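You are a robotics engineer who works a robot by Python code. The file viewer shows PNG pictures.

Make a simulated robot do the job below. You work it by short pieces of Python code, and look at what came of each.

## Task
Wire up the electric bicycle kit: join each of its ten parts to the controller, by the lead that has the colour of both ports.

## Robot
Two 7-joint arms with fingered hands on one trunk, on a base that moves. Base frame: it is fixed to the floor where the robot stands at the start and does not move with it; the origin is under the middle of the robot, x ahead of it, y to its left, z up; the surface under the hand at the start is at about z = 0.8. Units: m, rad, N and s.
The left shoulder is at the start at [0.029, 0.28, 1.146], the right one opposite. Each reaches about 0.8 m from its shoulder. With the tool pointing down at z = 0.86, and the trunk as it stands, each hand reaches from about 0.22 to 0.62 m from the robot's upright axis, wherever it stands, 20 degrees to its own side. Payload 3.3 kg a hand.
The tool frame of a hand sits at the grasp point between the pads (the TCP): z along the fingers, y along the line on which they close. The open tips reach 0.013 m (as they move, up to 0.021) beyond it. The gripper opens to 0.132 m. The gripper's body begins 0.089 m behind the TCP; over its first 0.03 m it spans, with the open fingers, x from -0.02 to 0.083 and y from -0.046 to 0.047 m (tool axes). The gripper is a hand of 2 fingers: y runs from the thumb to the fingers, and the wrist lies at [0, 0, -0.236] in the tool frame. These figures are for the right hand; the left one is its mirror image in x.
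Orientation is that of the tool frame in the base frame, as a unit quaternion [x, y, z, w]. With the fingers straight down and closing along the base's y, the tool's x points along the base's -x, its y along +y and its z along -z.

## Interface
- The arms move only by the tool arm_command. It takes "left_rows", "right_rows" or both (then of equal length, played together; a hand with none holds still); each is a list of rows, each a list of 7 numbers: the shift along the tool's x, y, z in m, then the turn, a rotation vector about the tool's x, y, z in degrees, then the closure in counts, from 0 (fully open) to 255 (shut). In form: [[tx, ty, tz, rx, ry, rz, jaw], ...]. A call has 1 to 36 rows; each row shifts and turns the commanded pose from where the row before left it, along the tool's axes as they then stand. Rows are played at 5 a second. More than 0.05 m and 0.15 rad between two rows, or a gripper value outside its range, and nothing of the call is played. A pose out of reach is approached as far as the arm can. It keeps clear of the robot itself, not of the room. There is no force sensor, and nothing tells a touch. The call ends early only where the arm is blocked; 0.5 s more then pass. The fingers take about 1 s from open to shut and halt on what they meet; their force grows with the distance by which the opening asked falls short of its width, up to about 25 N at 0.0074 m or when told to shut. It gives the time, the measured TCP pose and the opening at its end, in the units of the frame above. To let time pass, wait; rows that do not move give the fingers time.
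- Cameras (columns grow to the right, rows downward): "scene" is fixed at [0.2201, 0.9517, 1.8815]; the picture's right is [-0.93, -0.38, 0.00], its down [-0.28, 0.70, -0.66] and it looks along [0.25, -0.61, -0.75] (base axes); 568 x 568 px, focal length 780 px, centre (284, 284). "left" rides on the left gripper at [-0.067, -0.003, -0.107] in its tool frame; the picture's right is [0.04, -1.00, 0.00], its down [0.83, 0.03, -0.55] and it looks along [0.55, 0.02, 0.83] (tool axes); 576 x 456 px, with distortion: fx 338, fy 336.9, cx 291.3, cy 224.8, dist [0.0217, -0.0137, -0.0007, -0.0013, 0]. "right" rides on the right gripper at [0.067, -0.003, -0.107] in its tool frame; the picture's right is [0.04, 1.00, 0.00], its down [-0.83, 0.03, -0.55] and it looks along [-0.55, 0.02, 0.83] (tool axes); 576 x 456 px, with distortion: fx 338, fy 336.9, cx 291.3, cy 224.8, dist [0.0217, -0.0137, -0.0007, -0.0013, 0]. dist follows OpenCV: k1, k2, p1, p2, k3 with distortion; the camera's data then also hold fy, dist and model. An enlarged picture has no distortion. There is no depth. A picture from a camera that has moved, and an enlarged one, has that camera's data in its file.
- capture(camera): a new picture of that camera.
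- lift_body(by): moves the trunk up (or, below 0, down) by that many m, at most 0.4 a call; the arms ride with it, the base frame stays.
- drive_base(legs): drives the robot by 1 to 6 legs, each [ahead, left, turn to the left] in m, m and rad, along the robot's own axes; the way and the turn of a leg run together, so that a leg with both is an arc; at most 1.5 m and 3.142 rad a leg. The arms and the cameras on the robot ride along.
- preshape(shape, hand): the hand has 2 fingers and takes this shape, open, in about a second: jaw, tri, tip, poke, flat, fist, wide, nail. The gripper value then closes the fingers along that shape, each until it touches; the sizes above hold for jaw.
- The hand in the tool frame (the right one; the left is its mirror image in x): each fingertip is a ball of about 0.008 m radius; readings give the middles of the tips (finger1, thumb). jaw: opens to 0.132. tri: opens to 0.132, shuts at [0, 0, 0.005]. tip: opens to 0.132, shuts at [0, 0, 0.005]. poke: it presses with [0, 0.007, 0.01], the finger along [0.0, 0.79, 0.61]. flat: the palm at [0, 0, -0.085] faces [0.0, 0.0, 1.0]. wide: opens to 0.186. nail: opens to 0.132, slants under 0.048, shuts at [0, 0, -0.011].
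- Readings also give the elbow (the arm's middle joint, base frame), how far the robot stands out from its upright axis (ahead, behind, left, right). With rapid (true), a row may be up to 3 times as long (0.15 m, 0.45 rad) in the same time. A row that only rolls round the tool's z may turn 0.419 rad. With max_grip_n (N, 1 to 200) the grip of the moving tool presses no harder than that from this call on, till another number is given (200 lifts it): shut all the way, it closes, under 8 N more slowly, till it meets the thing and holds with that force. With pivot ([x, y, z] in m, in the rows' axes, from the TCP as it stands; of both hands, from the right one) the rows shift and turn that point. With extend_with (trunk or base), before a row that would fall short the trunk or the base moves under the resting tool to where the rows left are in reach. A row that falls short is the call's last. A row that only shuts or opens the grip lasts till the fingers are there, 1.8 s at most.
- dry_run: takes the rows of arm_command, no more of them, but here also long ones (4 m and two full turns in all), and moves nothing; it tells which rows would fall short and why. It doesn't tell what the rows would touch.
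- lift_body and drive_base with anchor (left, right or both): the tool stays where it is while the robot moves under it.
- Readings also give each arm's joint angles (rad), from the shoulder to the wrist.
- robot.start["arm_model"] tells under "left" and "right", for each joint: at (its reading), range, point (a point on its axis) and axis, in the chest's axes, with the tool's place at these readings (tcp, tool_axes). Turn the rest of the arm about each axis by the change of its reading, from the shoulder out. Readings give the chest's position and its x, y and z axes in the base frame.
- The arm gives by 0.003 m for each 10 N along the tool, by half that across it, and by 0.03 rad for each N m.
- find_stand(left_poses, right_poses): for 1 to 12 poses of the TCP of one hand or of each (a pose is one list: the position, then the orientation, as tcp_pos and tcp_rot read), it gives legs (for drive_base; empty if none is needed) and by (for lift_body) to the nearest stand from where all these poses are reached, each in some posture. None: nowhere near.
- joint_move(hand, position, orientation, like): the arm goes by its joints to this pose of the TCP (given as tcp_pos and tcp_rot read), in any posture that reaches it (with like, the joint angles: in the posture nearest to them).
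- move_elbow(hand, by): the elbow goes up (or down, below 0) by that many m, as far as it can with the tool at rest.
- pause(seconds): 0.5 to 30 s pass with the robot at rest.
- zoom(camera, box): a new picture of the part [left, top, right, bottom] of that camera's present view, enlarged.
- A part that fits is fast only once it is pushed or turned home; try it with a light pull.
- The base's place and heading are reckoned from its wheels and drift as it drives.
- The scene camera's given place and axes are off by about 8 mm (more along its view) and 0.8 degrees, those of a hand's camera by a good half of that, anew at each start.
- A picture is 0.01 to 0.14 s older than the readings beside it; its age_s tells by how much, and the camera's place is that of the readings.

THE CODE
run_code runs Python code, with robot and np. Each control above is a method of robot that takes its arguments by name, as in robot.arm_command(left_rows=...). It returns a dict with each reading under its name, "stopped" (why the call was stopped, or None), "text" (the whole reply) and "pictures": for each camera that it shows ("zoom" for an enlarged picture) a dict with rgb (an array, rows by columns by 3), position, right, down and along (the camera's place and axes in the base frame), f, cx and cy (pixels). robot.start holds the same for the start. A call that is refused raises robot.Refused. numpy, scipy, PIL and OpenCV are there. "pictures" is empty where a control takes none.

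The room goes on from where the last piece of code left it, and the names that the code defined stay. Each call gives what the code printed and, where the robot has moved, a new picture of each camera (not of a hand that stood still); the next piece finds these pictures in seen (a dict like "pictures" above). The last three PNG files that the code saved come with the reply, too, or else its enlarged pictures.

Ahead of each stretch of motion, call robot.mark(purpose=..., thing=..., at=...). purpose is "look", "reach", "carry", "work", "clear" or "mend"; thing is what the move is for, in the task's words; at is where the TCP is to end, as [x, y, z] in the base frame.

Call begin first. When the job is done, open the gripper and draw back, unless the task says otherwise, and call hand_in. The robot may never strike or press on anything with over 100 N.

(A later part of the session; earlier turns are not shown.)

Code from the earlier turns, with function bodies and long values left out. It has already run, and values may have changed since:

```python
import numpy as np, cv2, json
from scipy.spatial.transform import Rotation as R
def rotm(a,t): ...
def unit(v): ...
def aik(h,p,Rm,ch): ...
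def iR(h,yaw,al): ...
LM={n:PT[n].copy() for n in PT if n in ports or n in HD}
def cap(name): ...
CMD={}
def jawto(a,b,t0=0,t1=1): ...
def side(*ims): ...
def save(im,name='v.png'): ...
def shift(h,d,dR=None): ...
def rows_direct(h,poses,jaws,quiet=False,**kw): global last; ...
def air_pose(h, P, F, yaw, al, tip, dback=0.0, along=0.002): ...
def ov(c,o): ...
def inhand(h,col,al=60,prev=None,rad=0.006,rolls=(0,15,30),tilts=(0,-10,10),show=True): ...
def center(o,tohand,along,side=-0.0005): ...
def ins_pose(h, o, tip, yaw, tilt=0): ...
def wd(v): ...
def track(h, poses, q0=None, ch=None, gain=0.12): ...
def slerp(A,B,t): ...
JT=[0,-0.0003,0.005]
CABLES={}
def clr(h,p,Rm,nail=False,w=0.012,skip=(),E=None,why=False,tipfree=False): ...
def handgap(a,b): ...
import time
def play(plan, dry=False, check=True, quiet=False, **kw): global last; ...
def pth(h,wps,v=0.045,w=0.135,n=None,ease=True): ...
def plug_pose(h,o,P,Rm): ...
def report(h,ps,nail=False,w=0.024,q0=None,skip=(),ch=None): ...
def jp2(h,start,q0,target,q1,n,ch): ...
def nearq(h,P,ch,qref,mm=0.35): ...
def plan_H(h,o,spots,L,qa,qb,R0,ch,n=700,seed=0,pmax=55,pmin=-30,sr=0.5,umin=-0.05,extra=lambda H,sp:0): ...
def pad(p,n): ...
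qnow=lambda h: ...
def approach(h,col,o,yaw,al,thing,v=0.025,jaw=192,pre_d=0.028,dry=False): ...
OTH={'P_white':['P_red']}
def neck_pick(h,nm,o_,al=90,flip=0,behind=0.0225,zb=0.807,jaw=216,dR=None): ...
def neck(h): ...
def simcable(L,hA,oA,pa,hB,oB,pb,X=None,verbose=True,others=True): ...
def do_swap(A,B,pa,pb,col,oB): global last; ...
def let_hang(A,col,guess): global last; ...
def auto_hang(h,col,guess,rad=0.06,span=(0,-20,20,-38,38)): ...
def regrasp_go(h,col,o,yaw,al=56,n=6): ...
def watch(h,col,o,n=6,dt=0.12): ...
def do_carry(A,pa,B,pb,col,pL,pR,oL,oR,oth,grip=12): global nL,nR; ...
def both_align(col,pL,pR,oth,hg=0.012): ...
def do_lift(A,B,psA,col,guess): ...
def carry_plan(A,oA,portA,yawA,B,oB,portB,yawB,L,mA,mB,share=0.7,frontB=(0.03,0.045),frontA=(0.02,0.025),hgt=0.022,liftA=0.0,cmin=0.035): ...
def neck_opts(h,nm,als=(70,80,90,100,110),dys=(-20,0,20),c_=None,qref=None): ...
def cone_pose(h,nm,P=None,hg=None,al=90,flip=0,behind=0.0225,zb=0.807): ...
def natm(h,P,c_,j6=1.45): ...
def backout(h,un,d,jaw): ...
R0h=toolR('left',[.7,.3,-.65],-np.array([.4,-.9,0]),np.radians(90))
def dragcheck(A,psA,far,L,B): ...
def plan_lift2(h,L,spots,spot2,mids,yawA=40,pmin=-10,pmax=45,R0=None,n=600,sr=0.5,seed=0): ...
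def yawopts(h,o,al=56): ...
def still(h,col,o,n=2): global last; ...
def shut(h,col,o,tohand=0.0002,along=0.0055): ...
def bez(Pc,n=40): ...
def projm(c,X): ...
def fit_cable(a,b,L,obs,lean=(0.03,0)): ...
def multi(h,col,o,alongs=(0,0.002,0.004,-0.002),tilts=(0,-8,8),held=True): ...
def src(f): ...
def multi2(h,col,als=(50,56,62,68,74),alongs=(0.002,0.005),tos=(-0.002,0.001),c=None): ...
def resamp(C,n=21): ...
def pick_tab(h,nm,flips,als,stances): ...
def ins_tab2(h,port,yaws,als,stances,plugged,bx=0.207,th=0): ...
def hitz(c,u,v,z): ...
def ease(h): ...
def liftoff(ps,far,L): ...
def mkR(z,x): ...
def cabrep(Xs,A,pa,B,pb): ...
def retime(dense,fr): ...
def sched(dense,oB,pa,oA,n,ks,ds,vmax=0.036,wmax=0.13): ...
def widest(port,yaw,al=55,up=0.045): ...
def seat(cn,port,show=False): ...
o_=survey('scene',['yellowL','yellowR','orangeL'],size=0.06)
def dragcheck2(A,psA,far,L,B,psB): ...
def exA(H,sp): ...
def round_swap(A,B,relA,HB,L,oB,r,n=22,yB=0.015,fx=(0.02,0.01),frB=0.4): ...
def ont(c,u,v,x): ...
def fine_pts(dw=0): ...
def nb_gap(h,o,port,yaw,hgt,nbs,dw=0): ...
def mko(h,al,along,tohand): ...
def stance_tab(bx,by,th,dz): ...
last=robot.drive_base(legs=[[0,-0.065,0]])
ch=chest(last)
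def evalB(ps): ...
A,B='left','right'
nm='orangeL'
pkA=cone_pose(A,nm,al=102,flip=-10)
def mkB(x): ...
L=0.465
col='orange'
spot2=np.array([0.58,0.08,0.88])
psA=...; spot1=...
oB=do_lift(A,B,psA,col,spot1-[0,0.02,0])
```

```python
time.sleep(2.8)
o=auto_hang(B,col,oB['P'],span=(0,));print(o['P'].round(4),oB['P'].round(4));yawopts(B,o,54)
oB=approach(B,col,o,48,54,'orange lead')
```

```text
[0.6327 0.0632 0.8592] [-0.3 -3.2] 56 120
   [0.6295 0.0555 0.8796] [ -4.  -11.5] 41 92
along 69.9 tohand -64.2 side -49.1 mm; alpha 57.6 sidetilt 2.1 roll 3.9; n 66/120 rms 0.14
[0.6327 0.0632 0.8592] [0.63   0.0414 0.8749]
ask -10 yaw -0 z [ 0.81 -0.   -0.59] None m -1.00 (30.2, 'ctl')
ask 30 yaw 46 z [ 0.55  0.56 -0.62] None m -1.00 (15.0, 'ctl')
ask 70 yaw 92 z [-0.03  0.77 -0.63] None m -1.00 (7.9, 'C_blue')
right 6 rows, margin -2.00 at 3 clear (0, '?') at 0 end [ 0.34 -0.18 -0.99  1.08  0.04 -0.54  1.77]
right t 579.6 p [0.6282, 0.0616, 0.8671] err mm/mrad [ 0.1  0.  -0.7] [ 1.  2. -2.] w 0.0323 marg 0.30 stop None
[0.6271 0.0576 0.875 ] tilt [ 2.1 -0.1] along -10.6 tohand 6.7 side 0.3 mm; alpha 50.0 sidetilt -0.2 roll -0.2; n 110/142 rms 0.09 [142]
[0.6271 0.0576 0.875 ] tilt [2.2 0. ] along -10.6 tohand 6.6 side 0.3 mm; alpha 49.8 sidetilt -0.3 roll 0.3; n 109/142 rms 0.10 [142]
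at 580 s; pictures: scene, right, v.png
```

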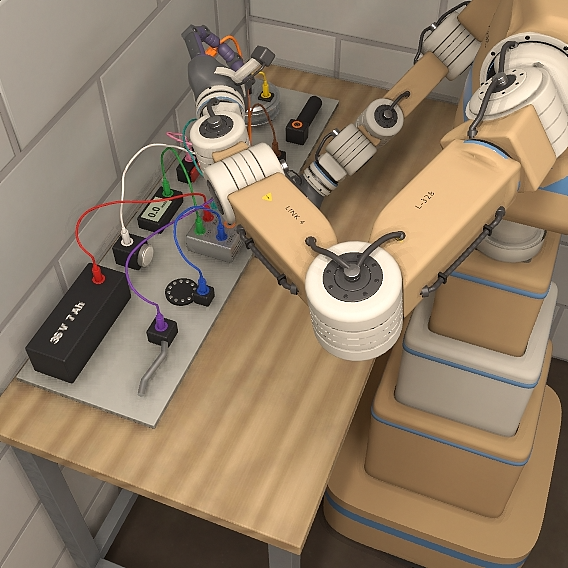

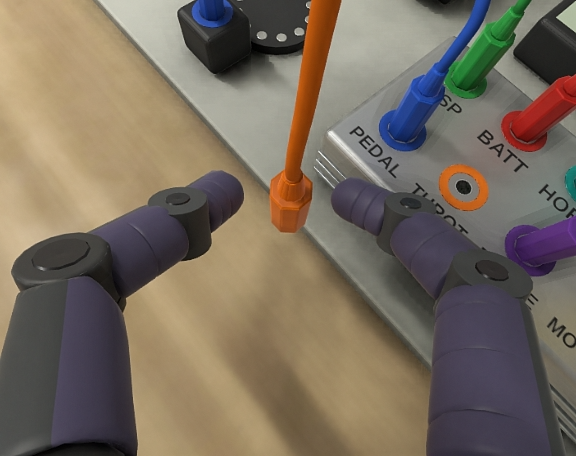

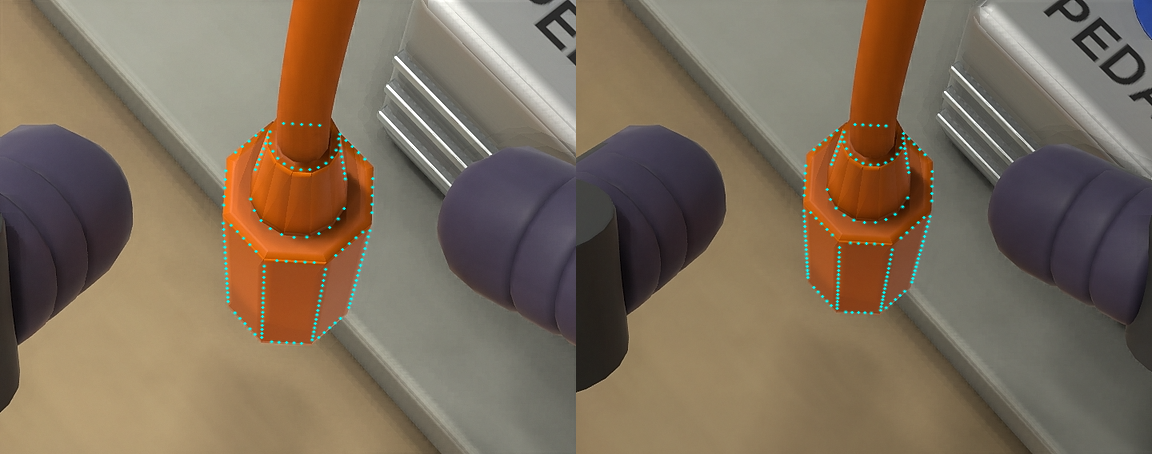

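```python
g=shift(B,center(oB,0.0003,0.0062));a_=wd(oB['F'][:,0]);ax=unit(np.cross(g[1][:,2],a_));Rm=rotm(ax,np.radians(-4))@g[1];g=(g[0]+g[1]@JT-Rm@JT,Rm)
rows_direct(B,[((CMD[B][0]+g[0])/2,slerp(CMD[B][1],g[1],0.5)),g,g],[198,207,207],quiet=True)
o,amp=watch(B,col,oB);d=center(o,0.0003,0.0062);print(d*1e3)
if amp<0.0012 and np.linalg.norm(d)<0.004:
    oB=shut(B,col,o,0.0003,0.0062);save(side(ov(oB['c'],oB)))
```

```text
sway 0.0 mm; along 6.7 tohand -0.1 side -2.2 mm; alpha 53.5 sidetilt -0.2 roll -0.6; n 120/148 rms 0.08
[-0.91244819  1.47677839 -0.56676637]
right t 582.3 p [0.6222, 0.0571, 0.8839] err mm/mrad [-0.5 -0.4 -0.2] [ 1.  2. -3.] w 0.0085 marg 0.36 stop None
right along 6.0 tohand 0.4 side 0.1 mm; alpha 53.4 sidetilt 0.2 roll -1.2; n 99/124 rms 0.08
at 582 s; pictures: scene, right, v.png
```

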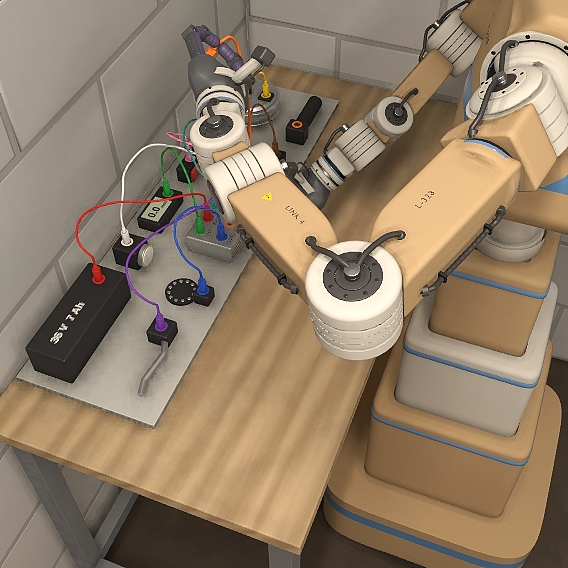

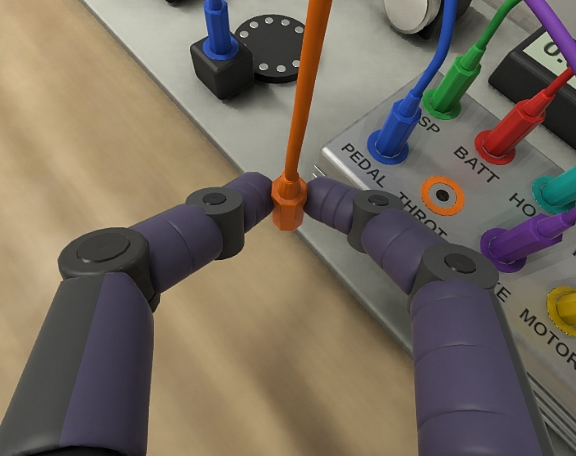

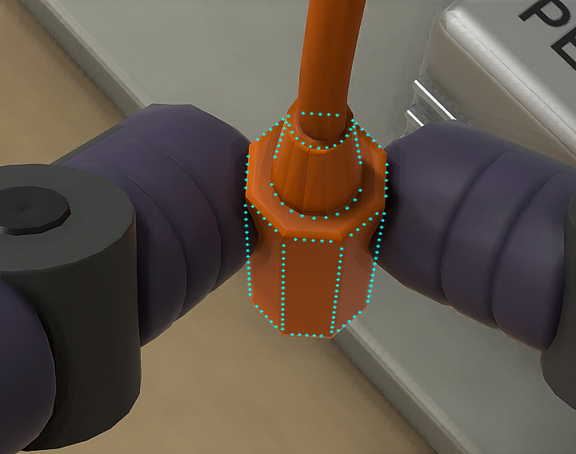

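```python
hv=ins_pose(B,oB,LM['P_orange']+[0,0,0.022],-15);qhv,m=nearq(B,hv,ch,qnow(B),0.3);print(qhv.round(2),m)
HB,spot2,qB=plan_H(B,oB,([0.56,0.02,0.875],[0.585,0.08,0.89]),L,qnow(B),qhv,iR(B,55,70),ch,pmax=62,pmin=37,n=900,sr=0.35,umin=0.1,extra=exA)
relA=plug_pose(A,neck(A),spot2+[0,0,0.015],iR(A,35,72));print(relA[0].round(3),nearq(A,relA,ch,qnow(A),0.3),clr(A,*relA,w=0.132,why=True))
pa,pb,Xs=round_swap(A,B,relA,HB,L,oB,0.315,n=22,yB=0.03)
pb=[(x[0]+[0,0,0.014*np.sin(np.pi*min(1,((k+1)/12))**0.7)],x[1]) for k,x in enumerate(pb)]
Xs,w__=simcable(L,A,neck(A),[CMD[A]]+pa,B,oB,[CMD[B]]+pb);cabrep(Xs,A,pa,B,pb)
print([np.round(p[0],3).tolist() for p in pa][::3]);print([np.round(p[0],3).tolist() for p in pb][::3]);print([round(float(aik(B,*x,ch)[1][:,1].min()),2) for x in pb])
print(track(B,pb)[0].round(2),track(A,pa)[0].round(2))
```

```text
[ 0.26  0.25 -1.05  1.54  1.04 -0.91  1.91] 0.4216888888888888
H [0.637 0.06  1.281] z [ 0.3   0.84 -0.45] a [ 0.76  0.09 -0.65] spot [0.582 0.056 0.877] [ 1.6   0.18 -1.26  1.67 -0.8  -0.2   2.29] m 0.58
[0.591 0.05  0.911] (array([ 0.13828602,  0.71595644, -1.22726536,  1.74260356,  0.48202667,
       -0.10464087,  2.12889419]), 0.7706664401492869) (62.3, 'ctl')
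steps [np.float64(0.045), np.float64(0.03)]
left 22 rows, margin 0.39 at 11 clear (73.6, 'cab_blue') at 18 end [ 0.31  0.74 -1.49  1.73  0.64 -0.15  2.22]
right 22 rows, margin 0.37 at 0 clear (32.1, 'ctl') at 0 end [ 1.54  0.16 -1.17  1.66 -0.88 -0.23  2.24]
gap 247
22 rows; ok
  cable: {'left cam': (63, 22), 'right cam': (34, 0), 'slack': (-9, 2)}
[(102, 34, 394), (102, 38, 396), (104, 46, 396), (104, 52, 392), (103, 54, 384), (102, 56, 374), (101, 56, 361), (100, 57, 348), (99, 58, 336), (96, 60, 325), (94, 63, 318), (92, 66, 315), (90, 70, 316), (88, 75, 320), (86, 78, 327), (85, 81, 336), (85, 84, 345), (83, 86, 355), (80, 88, 363), (77, 89, 370), (72, 88, 375), (67, 87, 378), (63, 86, 378)]
  cable: {'left cam': (64, 22), 'right cam': (34, 0), 'slack': (-7, 0)}
[(102, 34, 394), (101, 35, 388), (102, 41, 386), (102, 47, 380), (101, 50, 372), (101, 52, 362), (100, 53, 352), (99, 55, 341), (98, 57, 331), (96, 60, 323), (94, 63, 317), (92, 66, 315), (90, 70, 316), (88, 75, 320), (86, 79, 327), (86, 81, 336), (85, 84, 345), (82, 87, 355), (80, 88, 363), (77, 89, 370), (72, 88, 375), (66, 87, 378), (64, 86, 378)]
[[0.655, 0.113, 1.289], [0.659, 0.217, 1.265], [0.656, 0.298, 1.207], [0.646, 0.341, 1.129], [0.632, 0.332, 1.044], [0.615, 0.267, 0.971], [0.6, 0.156, 0.923], [0.591, 0.05, 0.911]]
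[[0.623, 0.056, 0.892], [0.629, 0.043, 0.924], [0.634, 0.033, 0.982], [0.639, 0.029, 1.058], [0.642, 0.031, 1.142], [0.642, 0.038, 1.219], [0.64, 0.05, 1.268], [0.637, 0.06, 1.281]]
[-0.33, -0.34, -0.34, -0.36, -0.37, -0.38, -0.38, -0.39, -0.4, -0.4, -0.4, -0.41, -0.41, -0.41, -0.41, -0.41, -0.41, -0.4, -0.4, -0.4, -0.4, -0.39]
[0.39 0.42 0.44 0.49 0.52 0.55 0.58 0.61 0.57 0.58 0.55 0.54 0.52 0.49
 0.49 0.5  0.53 0.54 0.54 0.54 0.54 0.54] [0.48 0.52 0.58 0.65 0.66 0.61 0.56 0.52 0.47 0.42 0.41 0.39 0.41 0.44
 0.47 0.51 0.55 0.6  0.65 0.7  0.76 0.78]
at 582 s; pictures: scene
```

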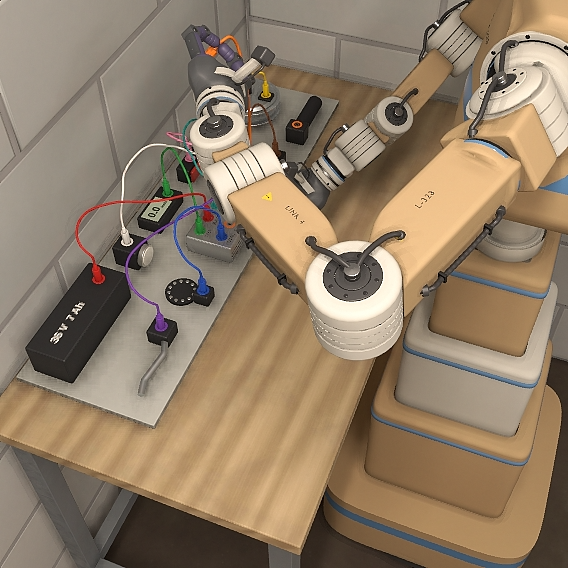

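```python
oB=do_swap(A,B,pa,pb,col,oB)
```

```text
left t 587.8 p [0.5904, 0.0493, 0.9119] err mm/mrad [-0.3 -0.5  0.8] [-5.  1.  1.] w 0.0 marg 0.76 stop None
right t 587.8 p [0.6383, 0.0599, 1.28] err mm/mrad [ 1.1 -0.5 -1. ] [ 6.  3. -1.] w 0.007 marg 0.48 stop None
right along 5.8 tohand 0.5 side 0.6 mm; alpha 56.1 sidetilt 0.5 roll 0.9; n 86/113 rms 0.09
at 588 s; pictures: scene, right, left, v.png
```

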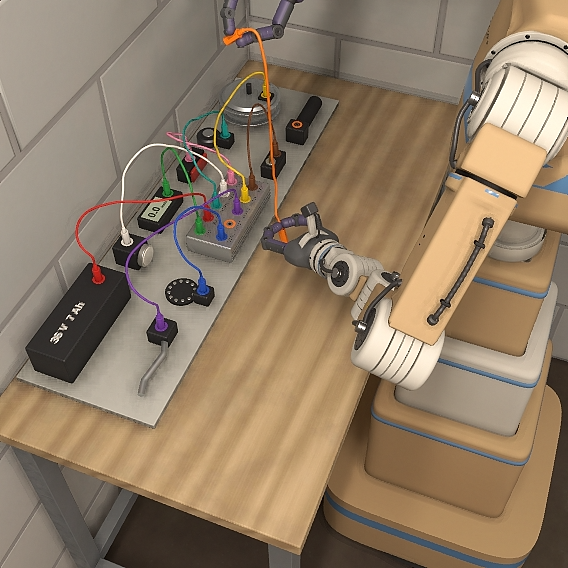

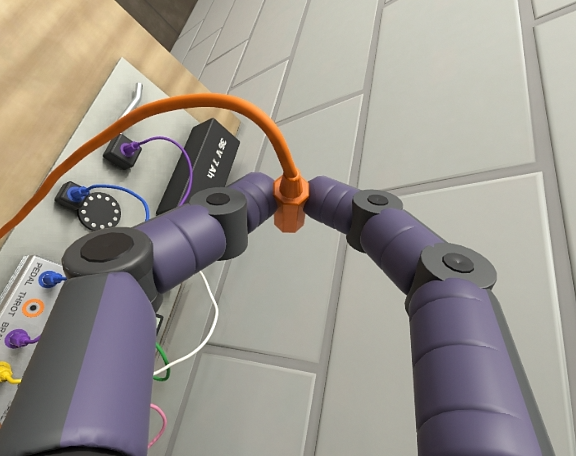

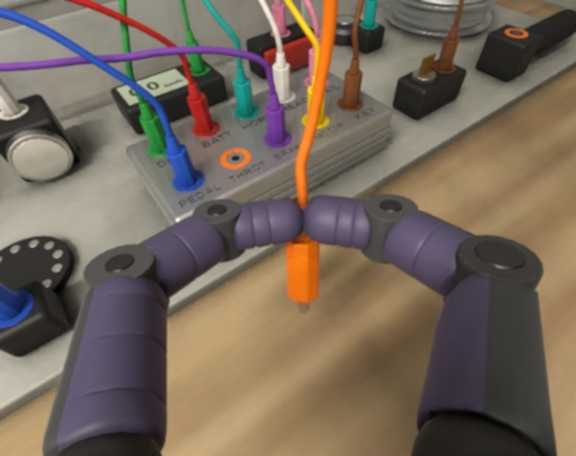

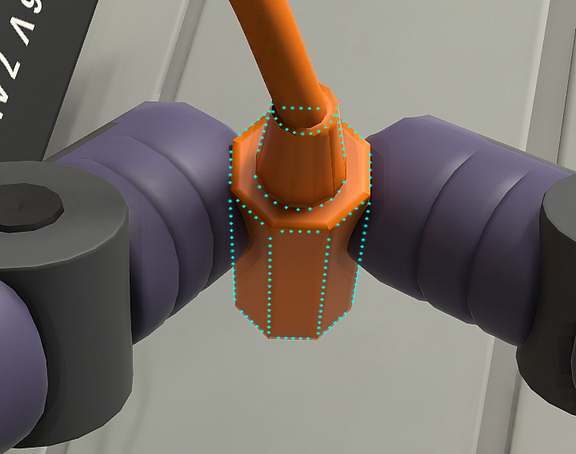

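```python
oA=let_hang(A,col,spot2+[0,0.02,0.0]);print(oA['P'].round(4));yawopts(A,oA,56)
```

```text
[0.6253 0.0817 0.8759] [21.4  3.5] 87 149
   [0.6253 0.0817 0.8759] [21.4  3.5] 87 148
   [0.6328 0.0798 0.8738] [42.  -2.5] 40 61
along 43.5 tohand 11.1 side 47.1 mm; alpha 57.4 sidetilt 15.3 roll -14.2; n 98/149 rms 0.12
[0.6253 0.0817 0.8759]
ask -10 yaw 9 z [ 0.96 -0.15 -0.23] [ 0.12  0.4  -1.36  1.4   1.04 -0.18  2.01] m 0.42 (48.4, 'ctl')
ask 50 yaw 46 z [ 0.63 -0.66 -0.4 ] [ 0.53  0.83 -1.58  1.54  0.36  0.08  2.06] m 0.94 (40.2, 'ctl')
ask 90 yaw 86 z [ 0.05 -0.77 -0.63] [ 1.17  0.66 -2.05  1.19 -0.16  0.61  1.96] m 0.52 (36.2, 'ctl')
at 593 s; pictures: scene, left, v.png
```

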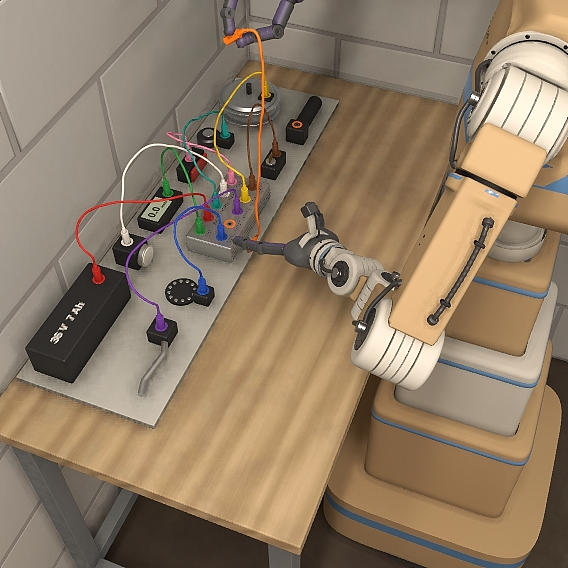

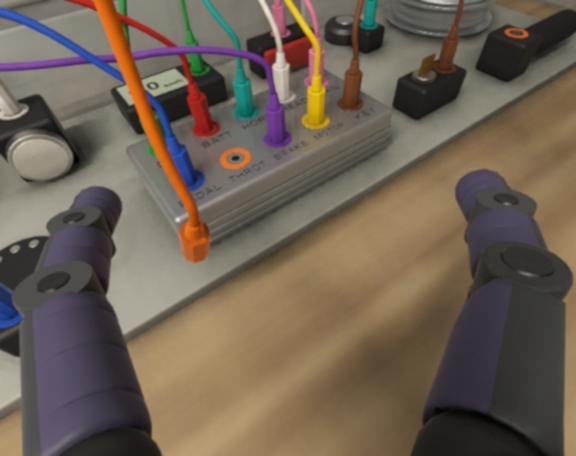

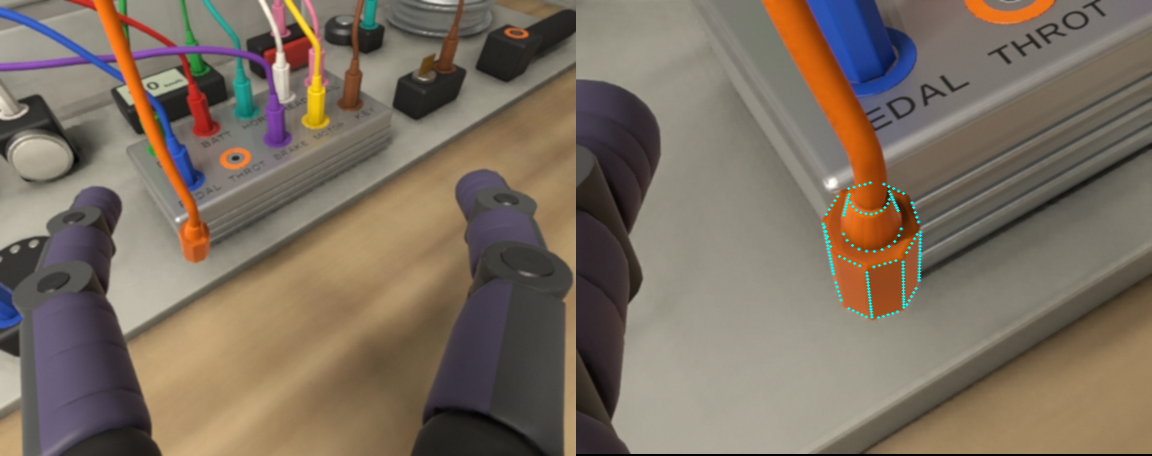

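```python
g=air_pose(A,oA['P'],oA['F'],46,57,JT,dback=0.0,along=0.0055);ps=pth(A,[g],n=7)
js=jawto(0,188,0,0.85);print(js if not callable(js) else '')
ws=np.interp(np.arange(1,8)/7,[0,0.25,1.0],[0.132,0.125,0.04])
cl_=[clr(A,*x,w=w,why=True) for x,w in zip(ps,ws)];print(cl_)
if min(cl_)[0]>10: oA=regrasp_go(A,col,oA,46,al=57,n=7)
```

```text
[(61.2, 'ctl'), (58.2, 'cab_blue'), (55.4, 'ctl'), (51.5, 'ctl'), (47.3, 'ctl'), (42.8, 'ctl'), (40.4, 'ctl')]
left 7 rows, margin 0.79 at 0 clear (41.0, 'ctl') at 6 end [ 0.55  0.83 -1.62  1.52  0.4   0.1   2.08]
left t 594.9 p [0.6168, 0.0862, 0.8835] err mm/mrad [-1.4  0.3  0.5] [-3. -3.  3.] w 0.039 marg 0.97 stop None
[0.6228 0.0812 0.8787] tilt [20.4  3.1] along 1.8 tohand -1.4 side -2.2 mm; alpha 57.1 sidetilt -0.6 roll 0.1; n 108/147 rms 0.09 [147]
[0.6227 0.0807 0.8784] tilt [20.4  2.9] along 2.0 tohand -1.7 side -2.8 mm; alpha 56.9 sidetilt -0.7 roll -0.6; n 116/148 rms 0.08 [148]
at 595 s; pictures: scene, left, v.png
```

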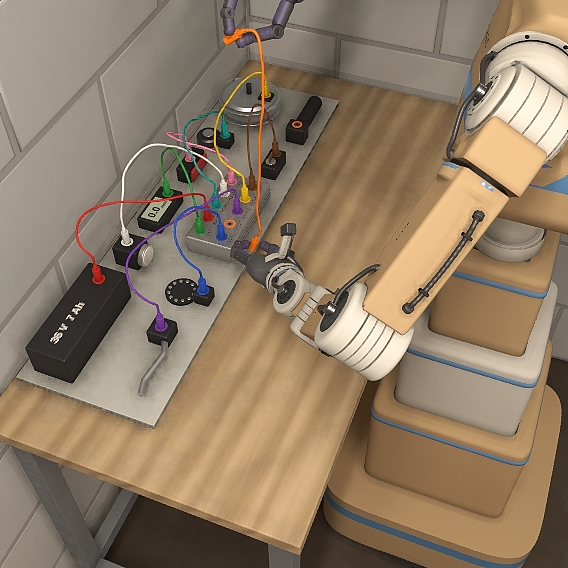

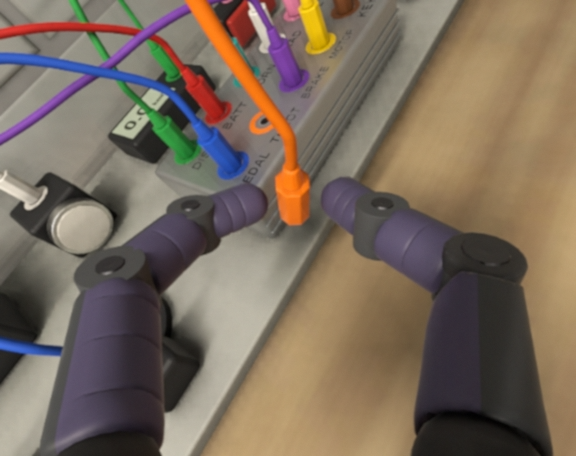

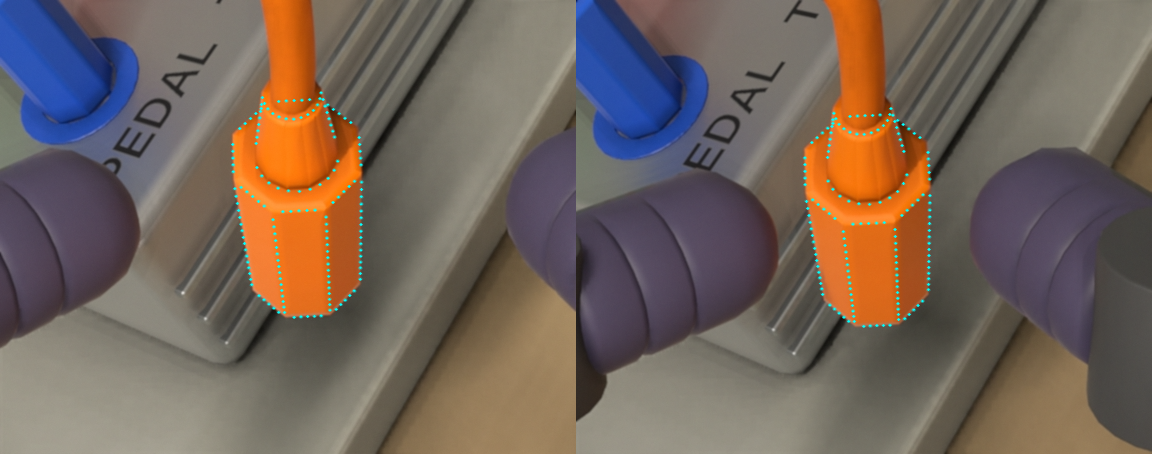

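```python
g=shift(A,center(oA,-0.001,0.008));rows_direct(A,[g,g],[207,207],quiet=True)
o,amp=watch(A,col,oA);d=center(o,-0.001,0.008);print(d*1e3)
if amp<0.0012 and np.linalg.norm(d)<0.004:
    oA=shut(A,col,o,-0.001,0.008)
    oB=inhand(B,col,prev=oB,rolls=(0,),tilts=(0,-10,10));save(side(ov(oA['c'],oA),ov(oB['c'],oB)))
```

```text
sway 0.0 mm; along 7.8 tohand -0.8 side -0.9 mm; alpha 56.6 sidetilt -0.6 roll 0.0; n 112/148 rms 0.08
[-0.40774077  0.00452121  0.08226781]
left t 597.5 p [0.615, 0.0838, 0.8887] err mm/mrad [ 0.3 -0.   0.8] [-2. -1.  3.] w 0.0079 marg 0.93 stop None
left along 7.3 tohand -0.3 side -0.7 mm; alpha 56.1 sidetilt -0.7 roll -0.4; n 80/115 rms 0.09
right along 6.0 tohand 0.4 side 0.7 mm; alpha 58.7 sidetilt 1.1 roll 1.0; n 91/115 rms 0.09
at 598 s; pictures: scene, left, v.png
```

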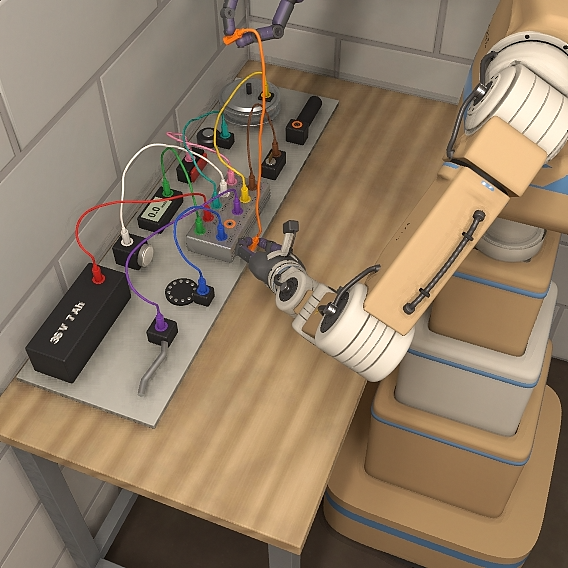

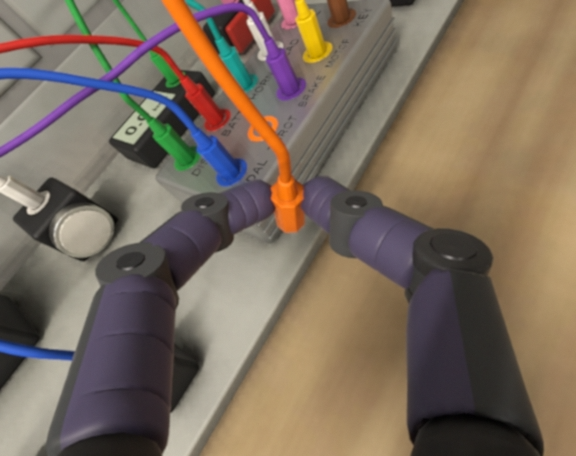

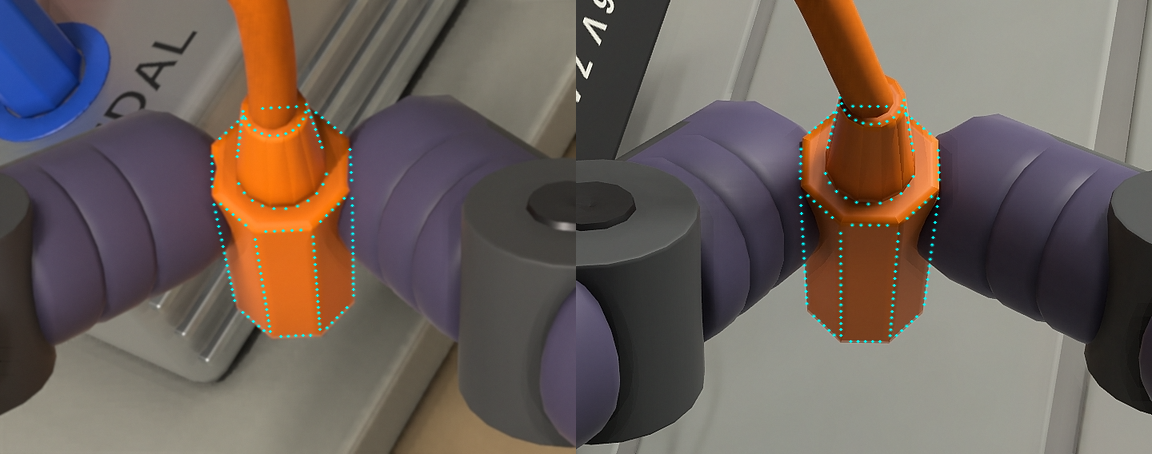

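```python
bs=cap('scene');bl=cap('left')
CABLES['purple']=fit_cable('C_purple','P_purple',0.465,[(bs,[(236,195),(228,196),(215,205),(200,210),(180,217),(155,228),(135,240),(127,258),(129,280),(140,297),(156,308)]),(bl,[(268,38),(258,15),(235,9),(200,17),(165,34),(120,60),(60,105),(5,145)])])
print(CABLES['purple'][:9].round(3).tolist())
for yaw in(-8,-5,-2):
    hv=ins_pose(A,oA,LM['C_orange']+[0,0,0.021],yaw);print(yaw,nb_gap(A,oA,'C_orange',yaw,-0.0015,['C_blue','C_purple']),nearq(A,hv,ch,qnow(A),0.2),clr(A,*hv,why=True,w=0.009))
for yaw in(-22,-15,-8):
    hv=ins_pose(B,oB,LM['P_orange']+[0,0,0.0],yaw);hv2=ins_pose(B,oB,LM['P_orange']+[0,0,0.05],yaw);print(yaw,nearq(B,hv,ch,qhv,0.2),nearq(B,hv2,ch,qhv,0.2)[0].round(2),clr(B,*hv,why=True),aik(B,*hv2,ch)[1][:,1].min().round(3))
```

```text
C_purple res 3.6 len err -0 top [0.772 0.264 0.944] x 0.695 0.781
[[0.695, -0.014, 0.888], [0.696, -0.012, 0.901], [0.699, -0.006, 0.909], [0.703, 0.004, 0.915], [0.708, 0.016, 0.919], [0.714, 0.03, 0.922], [0.721, 0.047, 0.923], [0.729, 0.065, 0.924], [0.737, 0.083, 0.925]]
-8 [np.float64(3.9), np.float64(3.1)] (array([ 0.3192726 , -0.00471314, -1.15108807,  1.28577757,  1.04439111,
       -0.7937742 ,  1.87860455]), 0.3967168562075565) (3.3, 'cab_purple')
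-5 [np.float64(2.5), np.float64(4.1)] (array([ 0.26947694,  0.01504703, -1.07068663,  1.34709644,  0.96405333,
       -0.74636341,  1.82345152]), 0.416477031422127) (5.0, 'cab_purple')
-2 [np.float64(1.2), np.float64(5.3)] (array([ 0.36852289,  0.13288134, -1.25221646,  1.39017018,  0.92388444,
       -0.85383781,  2.00921617]), 0.5343113356227601) (6.6, 'cab_purple')
-22 (array([ 0.26798906,  0.10557782, -1.10485639,  1.26155431,  1.16489778,
       -0.75014264,  2.02410225]), 0.30118222222222224) [ 0.18  0.03 -0.9   1.5   1.25 -0.7   1.63] (8.8, 'or') -0.449
-15 (array([ 0.25842315,  0.23445822, -1.14592336,  1.38383937,  1.04439111,
       -0.75480632,  2.08047401]), 0.4216888888888888) [ 0.27  0.25 -1.13  1.59  1.21 -0.86  1.83] (8.8, 'or') -0.458
-8 (array([ 0.23205598,  0.34154485, -1.12219702,  1.47995417,  0.88371556,
       -0.71344506,  2.12733671]), 0.5823644444444445) [ 0.25  0.38 -1.12  1.69  1.   -0.85  1.94] (8.8, 'or') -0.476
at 598 s; pictures: none, as the robot has not moved
```

```python
hvB=ins_pose(B,oB,LM['P_orange']+[0,0,0.022],-12);f=unit(hvB[1][:,2]*[1,1,0]);preB=(hvB[0]+[0,0.008,0.045],hvB[1])
qe=nearq(B,preB,ch,qhv,0.3)[0];J=jp2(B,CMD[B],qnow(B),preB,qe,3,ch)
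for x in J: print(x[0].round(3),x[1][:,2].round(2))
J=[(np.array([0.70,-0.03,1.24]),J[0][1]),(np.array([0.71,-0.18,1.11]),J[1][1])]
rg=np.random.default_rng(3);best_=None;t0=time.time()
for i in range(500):
    W=J[:2] if best_ is None else [(p_+rg.normal(0,0.018,3),R.from_rotvec(rg.normal(0,0.11,3)).as_matrix()@R_) for p_,R_ in best_[1]]
    ps=pth(B,list(W)+[preB,hvB],v=0.036,w=0.12);e=evalB(ps)
    if e is None:
        if best_ is None: best_=(-99,W,ps,e)
        continue
    sc=min(e[0],0.35)+10*min(e[1]+0.468,0)-10*max(0,0.045-e[2])-0.015*len(ps)-max(0,e[3]-1.15)-2*max(0,max(x[0][0] for x in ps)-0.73)
    if best_ is None or sc>best_[0]: best_=(sc,W,ps,e)
    if time.time()-t0>120: break
print(i,best_[0],np.round(best_[3],3),len(best_[2]));print([np.round(p[0],3).tolist() for p in best_[2]][::2])
pb=best_[2];ms,qs,E=track(B,pb);print(qs[::3].round(2),E[:,1].round(3),[round(float(aik(B,*x,ch)[1][:,1].min()),3) for x in pb])
```

```text
[0.718 0.049 1.281] [ 0.56  0.82 -0.05]
[ 0.783 -0.097  1.155] [ 0.92  0.38 -0.1 ]
[ 0.678 -0.289  0.941] [ 0.84 -0.18 -0.52]
499 0.020000000000000018 [ 0.382 -0.434  0.062  0.689] 22
[[0.642, 0.058, 1.277], [0.664, 0.042, 1.255], [0.683, 0.02, 1.23], [0.69, -0.011, 1.2], [0.687, -0.048, 1.173], [0.683, -0.09, 1.147], [0.68, -0.136, 1.115], [0.679, -0.184, 1.074], [0.679, -0.228, 1.032], [0.678, -0.272, 0.978], [0.678, -0.295, 0.91]]
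[[ 1.42  0.15 -1.06  1.69 -0.92 -0.32  2.18]
 [ 1.06  0.29 -1.1   1.83 -0.4  -0.49  1.9 ]
 [ 0.72  0.32 -1.13  1.89  0.12 -0.52  1.62]
 [ 0.51  0.3  -1.2   1.98  0.6  -0.63  1.42]
 [ 0.3   0.2  -1.14  2.02  0.96 -0.64  1.21]
 [ 0.12  0.1  -0.96  1.97  1.08 -0.63  1.2 ]
 [ 0.03 -0.   -0.71  1.84  1.04 -0.69  1.3 ]
 [-0.01  0.04 -0.62  1.58  0.8  -0.55  1.64]] [-0.379 -0.396 -0.407 -0.417 -0.424 -0.424 -0.425 -0.426 -0.424 -0.42
 -0.414 -0.404 -0.393 -0.382 -0.373 -0.364 -0.351 -0.343 -0.34  -0.35
 -0.357 -0.357] [-0.401, -0.415, -0.427, -0.435, -0.441, -0.443, -0.444, -0.444, -0.441, -0.437, -0.43, -0.423, -0.417, -0.413, -0.409, -0.424, -0.44, -0.455, -0.466, -0.465, -0.455, -0.455]
at 598 s; pictures: none, as the robot has not moved
```

```python
n=len(pb)
hvA=ins_pose(A,oA,LM['C_orange']+[0,0,0.020],-5);f=unit(hvA[1][:,2]*[1,1,0]);preA=(hvA[0]-f*0.035+[0,0,0.008],hvA[1]);mA=(np.array([0.622,0.045,0.905]),slerp(CMD[A][1],hvA[1],0.7))
dense=[CMD[A]]+pth(A,[mA,preA,hvA],n=200,ease=False)
k_=np.arange(1,26);ii=np.interp(k_,[0,2,9,17,21,24,25],[0,8,70,140,176,197,200]);pa=retime(dense,ii/200)
report(A,pa,w=0.010);report(B,pb,w=0.012);print('gap',[round(handgap(a,b)*1e3) for a,b in zip(pa,pad(pb,len(pa)))]);play({A:(pa,None),B:(pb,None)},dry=True)
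print(track(A,pa)[0].round(2))
Xs,w__=simcable(L,A,oA,[CMD[A]]+pa,B,oB,[CMD[B]]+pb);cabrep(Xs,A,pa,B,pb);print(Xs[-1][::2].round(3).tolist())
print([clr(A,*x,why=True,w=0.009) for x in pa[-12:]]);print(np.array([x[0]+x[1]@(oA['Pt']+oA['Ft'][:,0]*0.0225) for x in pa[::3]]).round(3).tolist())
```

```text
left 25 rows, margin 0.34 at 20 clear (4.6, 'cab_purple') at 24 end [ 0.25  0.   -1.05  1.35  0.96 -0.73  1.79]
right 22 rows, margin 0.38 at 15 clear (30.8, 'or') at 21 end [-0.01  0.04 -0.62  1.58  0.8  -0.55  1.64]
gap [262, 251, 238, 226, 214, 204, 193, 185, 179, 176, 174, 176, 178, 183, 188, 194, 195, 187, 180, 172, 163, 156, 156, 157, 158]
25 rows; ok
[0.93 0.91 0.88 0.85 0.82 0.8  0.78 0.76 0.75 0.74 0.73 0.7  0.66 0.62
 0.58 0.54 0.5  0.46 0.42 0.38 0.34 0.34 0.4  0.42 0.4 ]
  cable: {'left cam': (24, 12), 'right cam': (47, 16), 'slack': (-4, 0), 'green': (58, 25), 'white': (59, 25), 'red': (48, 25), 'teal': (57, 25), 'blue': (37, 25), 'purple': (18, 25), 'brown': (61, 25), 'yellow': (58, 25)}
[(51, 93, 390), (50, 92, 385), (48, 88, 375), (45, 82, 363), (43, 77, 352), (40, 70, 340), (39, 65, 328), (36, 61, 316), (33, 56, 306), (31, 55, 298), (28, 52, 292), (27, 50, 288), (24, 50, 286), (26, 49, 285), (29, 47, 286), (32, 47, 288), (38, 47, 293), (45, 48, 300), (50, 49, 308), (56, 51, 316), (60, 51, 321), (61, 51, 321), (61, 52, 319), (59, 55, 319), (58, 57, 321), (58, 59, 322)]
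[[0.693, 0.024, 0.908], [0.693, 0.01, 0.947], [0.691, -0.018, 0.978], [0.69, -0.055, 0.998], [0.688, -0.095, 1.01], [0.687, -0.137, 1.014], [0.685, -0.178, 1.01], [0.684, -0.219, 1.0], [0.683, -0.255, 0.98], [0.682, -0.284, 0.949], [0.682, -0.298, 0.91]]
[(55.5, 'C_blue'), (55.1, 'C_blue'), (54.6, 'C_blue'), (53.5, 'C_blue'), (52.0, 'C_blue'), (50.0, 'C_blue'), (47.3, 'C_blue'), (42.7, 'C_purple'), (31.3, 'C_purple'), (20.4, 'C_purple'), (10.3, 'cab_purple'), (4.9, 'cab_purple')]
[[0.628, 0.08, 0.859], [0.627, 0.076, 0.864], [0.627, 0.07, 0.868], [0.627, 0.062, 0.871], [0.628, 0.053, 0.873], [0.63, 0.043, 0.873], [0.637, 0.032, 0.872], [0.659, 0.02, 0.87], [0.693, 0.024, 0.862]]
at 598 s; pictures: scene
```

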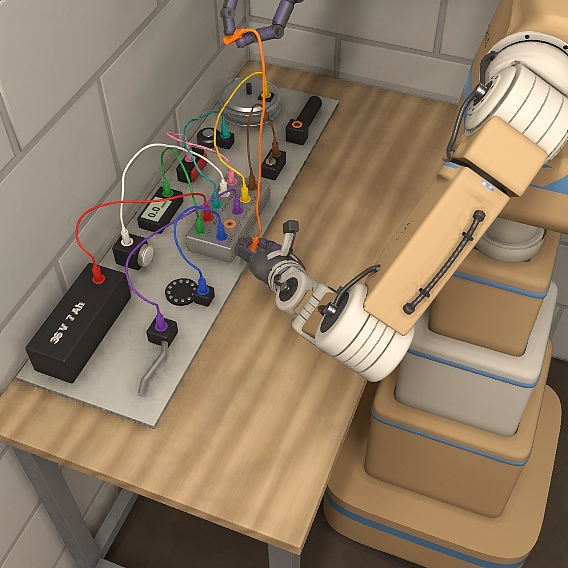

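```python
k_=np.arange(1,28);ii=np.interp(k_,[0,7,12,18,22,26,27],[0,12,52,122,166,197,200]);pa=retime(dense,ii/200)
Xs,w__=simcable(L,A,oA,[CMD[A]]+pa,B,oB,[CMD[B]]+pb);cabrep(Xs,A,pa,B,pb)
dmax=max(np.linalg.norm(X[0]-X[-1]) for X in Xs[6:]);print(dmax)
if dmax<0.365 and play({A:(pa,None),B:(pb,None)},dry=True):
    OTH.update({'P_orange':[],'C_orange':[]})
    do_carry(A,pa,B,pb,col,'C_orange','P_orange',oA,oB,OTH,grip=14);print(last['right_elbow'],qnow(A).round(2),qnow(B).round(2))
```

```text
cable: {'left cam': (41, 10), 'right cam': (49, 16), 'slack': (-4, 0), 'green': (58, 27), 'white': (59, 27), 'red': (48, 27), 'teal': (57, 27), 'blue': (37, 27), 'purple': (18, 27), 'brown': (61, 27), 'yellow': (58, 27)}
[(51, 93, 390), (50, 92, 386), (49, 88, 376), (48, 83, 367), (48, 78, 357), (48, 73, 347), (48, 68, 337), (48, 64, 327), (44, 61, 317), (45, 59, 310), (41, 58, 305), (42, 55, 301), (42, 53, 299), (42, 51, 298), (43, 50, 298), (45, 49, 300), (49, 49, 304), (53, 49, 310), (59, 50, 318), (64, 52, 327), (66, 52, 332), (67, 51, 332), (66, 50, 328), (64, 52, 324), (61, 53, 320), (59, 55, 319), (58, 58, 321), (58, 59, 322)]
0.3371485139791034
27 rows; ok
left t 603.9 p [0.6882, 0.0237, 0.8961] err mm/mrad [-0.5 -0.1  1.3] [1. 1. 1.] w 0.0068 marg 0.45 stop None
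right t 603.9 p [0.6761, -0.2981, 0.8944] err mm/mrad [-2.3 -1.5 -1.2] [-1.  1.  4.] w 0.0069 marg 0.53 stop None
left along 4.4 tohand 1.0 side -0.4 mm; alpha 56.7 sidetilt -0.8 roll -2.5; n 67/106 rms 0.13
  C_orange ring n 113, view shift [ 1.6 -0.4 -0.6] (1 rings); tip xy [-1.8  0.7], face height 20.5, tilt [-1.2 -0.5], scene edges 74, depth fix 2.5
right along 6.1 tohand -0.4 side 1.0 mm; alpha 59.2 sidetilt -0.5 roll 2.3; n 91/114 rms 0.08
  P_orange ring n 123, view shift [ 0.2 -1.  -0.5] (1 rings); tip xy [-2.6 -2. ], face height 21.5, tilt [0.1 1.4], scene edges 70, depth fix -0.9
[0.262, -0.3803, 1.0546] [ 0.33  0.06 -1.2   1.36  1.01 -0.83  1.91] [ 0.05  0.13 -0.77  1.58  0.9  -0.62  1.73]
at 604 s; pictures: scene, right, left, v.png
```

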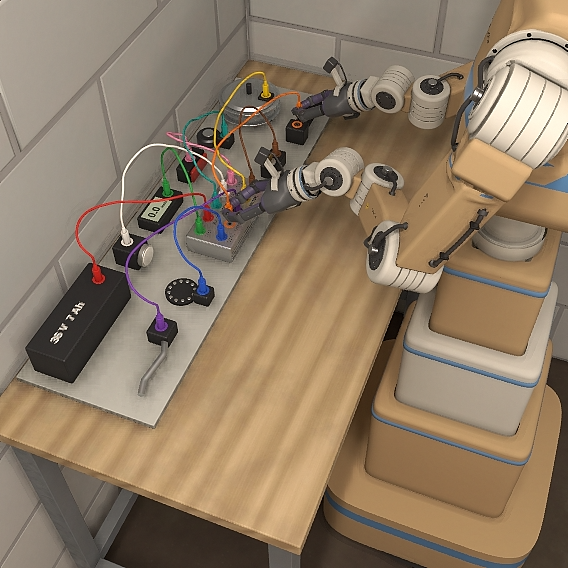

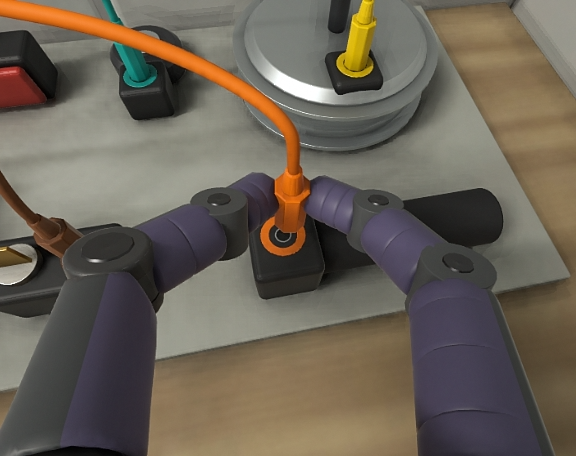

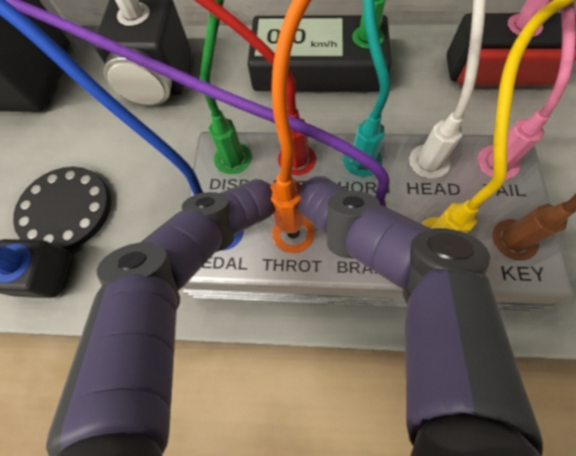

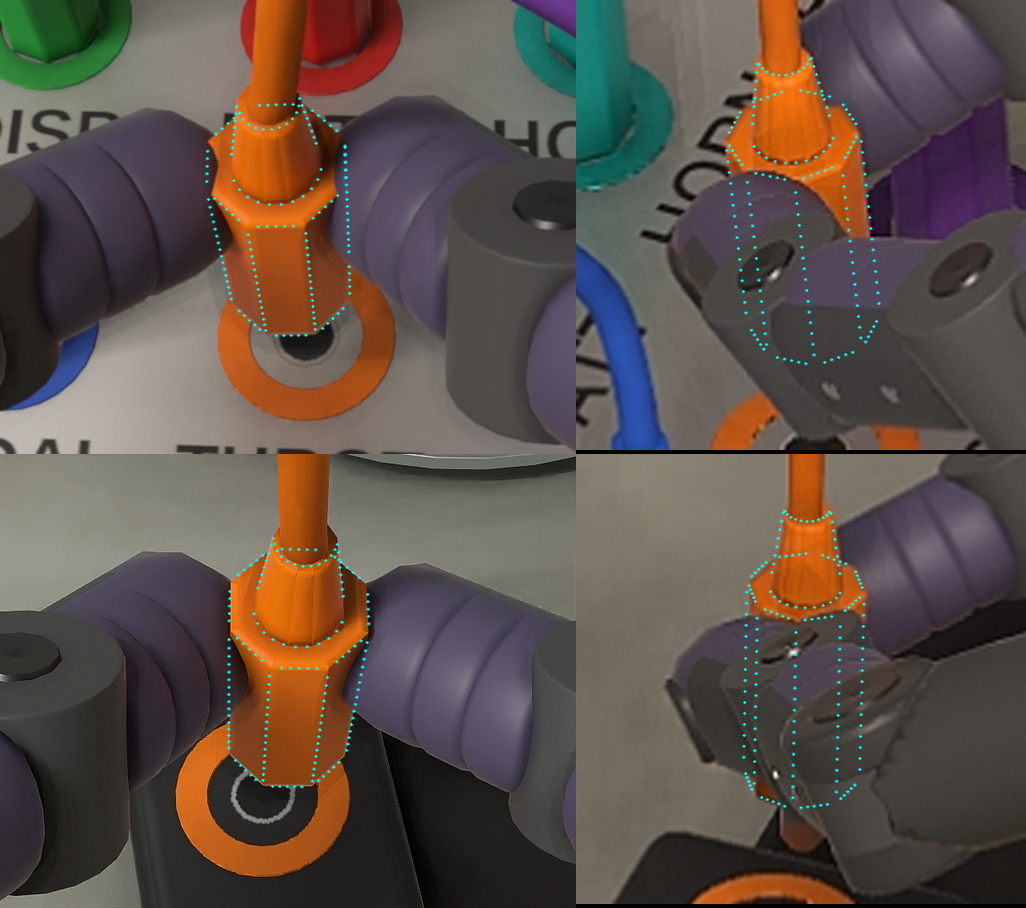

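```python
both_align(col,'C_orange','P_orange',OTH)
```

```text
left room when home (-1.6, 'C_purple')
right room when home (9.5, 'or')
left t 604.9 p [0.6891, 0.0231, 0.8876] err mm/mrad [-0.8  0.3  1.4] [-0.  3.  0.] w 0.0068 marg 0.45 stop None
right t 604.9 p [0.678, -0.2953, 0.8862] err mm/mrad [-3.  -1.4  0.1] [6. 0. 3.] w 0.0069 marg 0.51 stop None
left along 5.2 tohand 0.6 side -0.4 mm; alpha 56.9 sidetilt -0.9 roll -2.8; n 76/109 rms 0.12
  C_orange ring n 101, view shift [ 0.6 -0.1 -0.1] (1 rings); tip xy [-0.2  0. ], face height 12.2, tilt [-0.2  0.1], scene edges 74, depth fix 1.5
right along 5.7 tohand -0.2 side 1.0 mm; alpha 59.1 sidetilt -0.5 roll 1.8; n 100/114 rms 0.08
  P_orange ring n 101, view shift [ 0.2 -1.  -2.8] (1 rings); tip xy [0.9 0.9], face height 12.5, tilt [-0.2  0.5], scene edges 68, depth fix -0.4
at 605 s; pictures: scene, right, left, v.png
```

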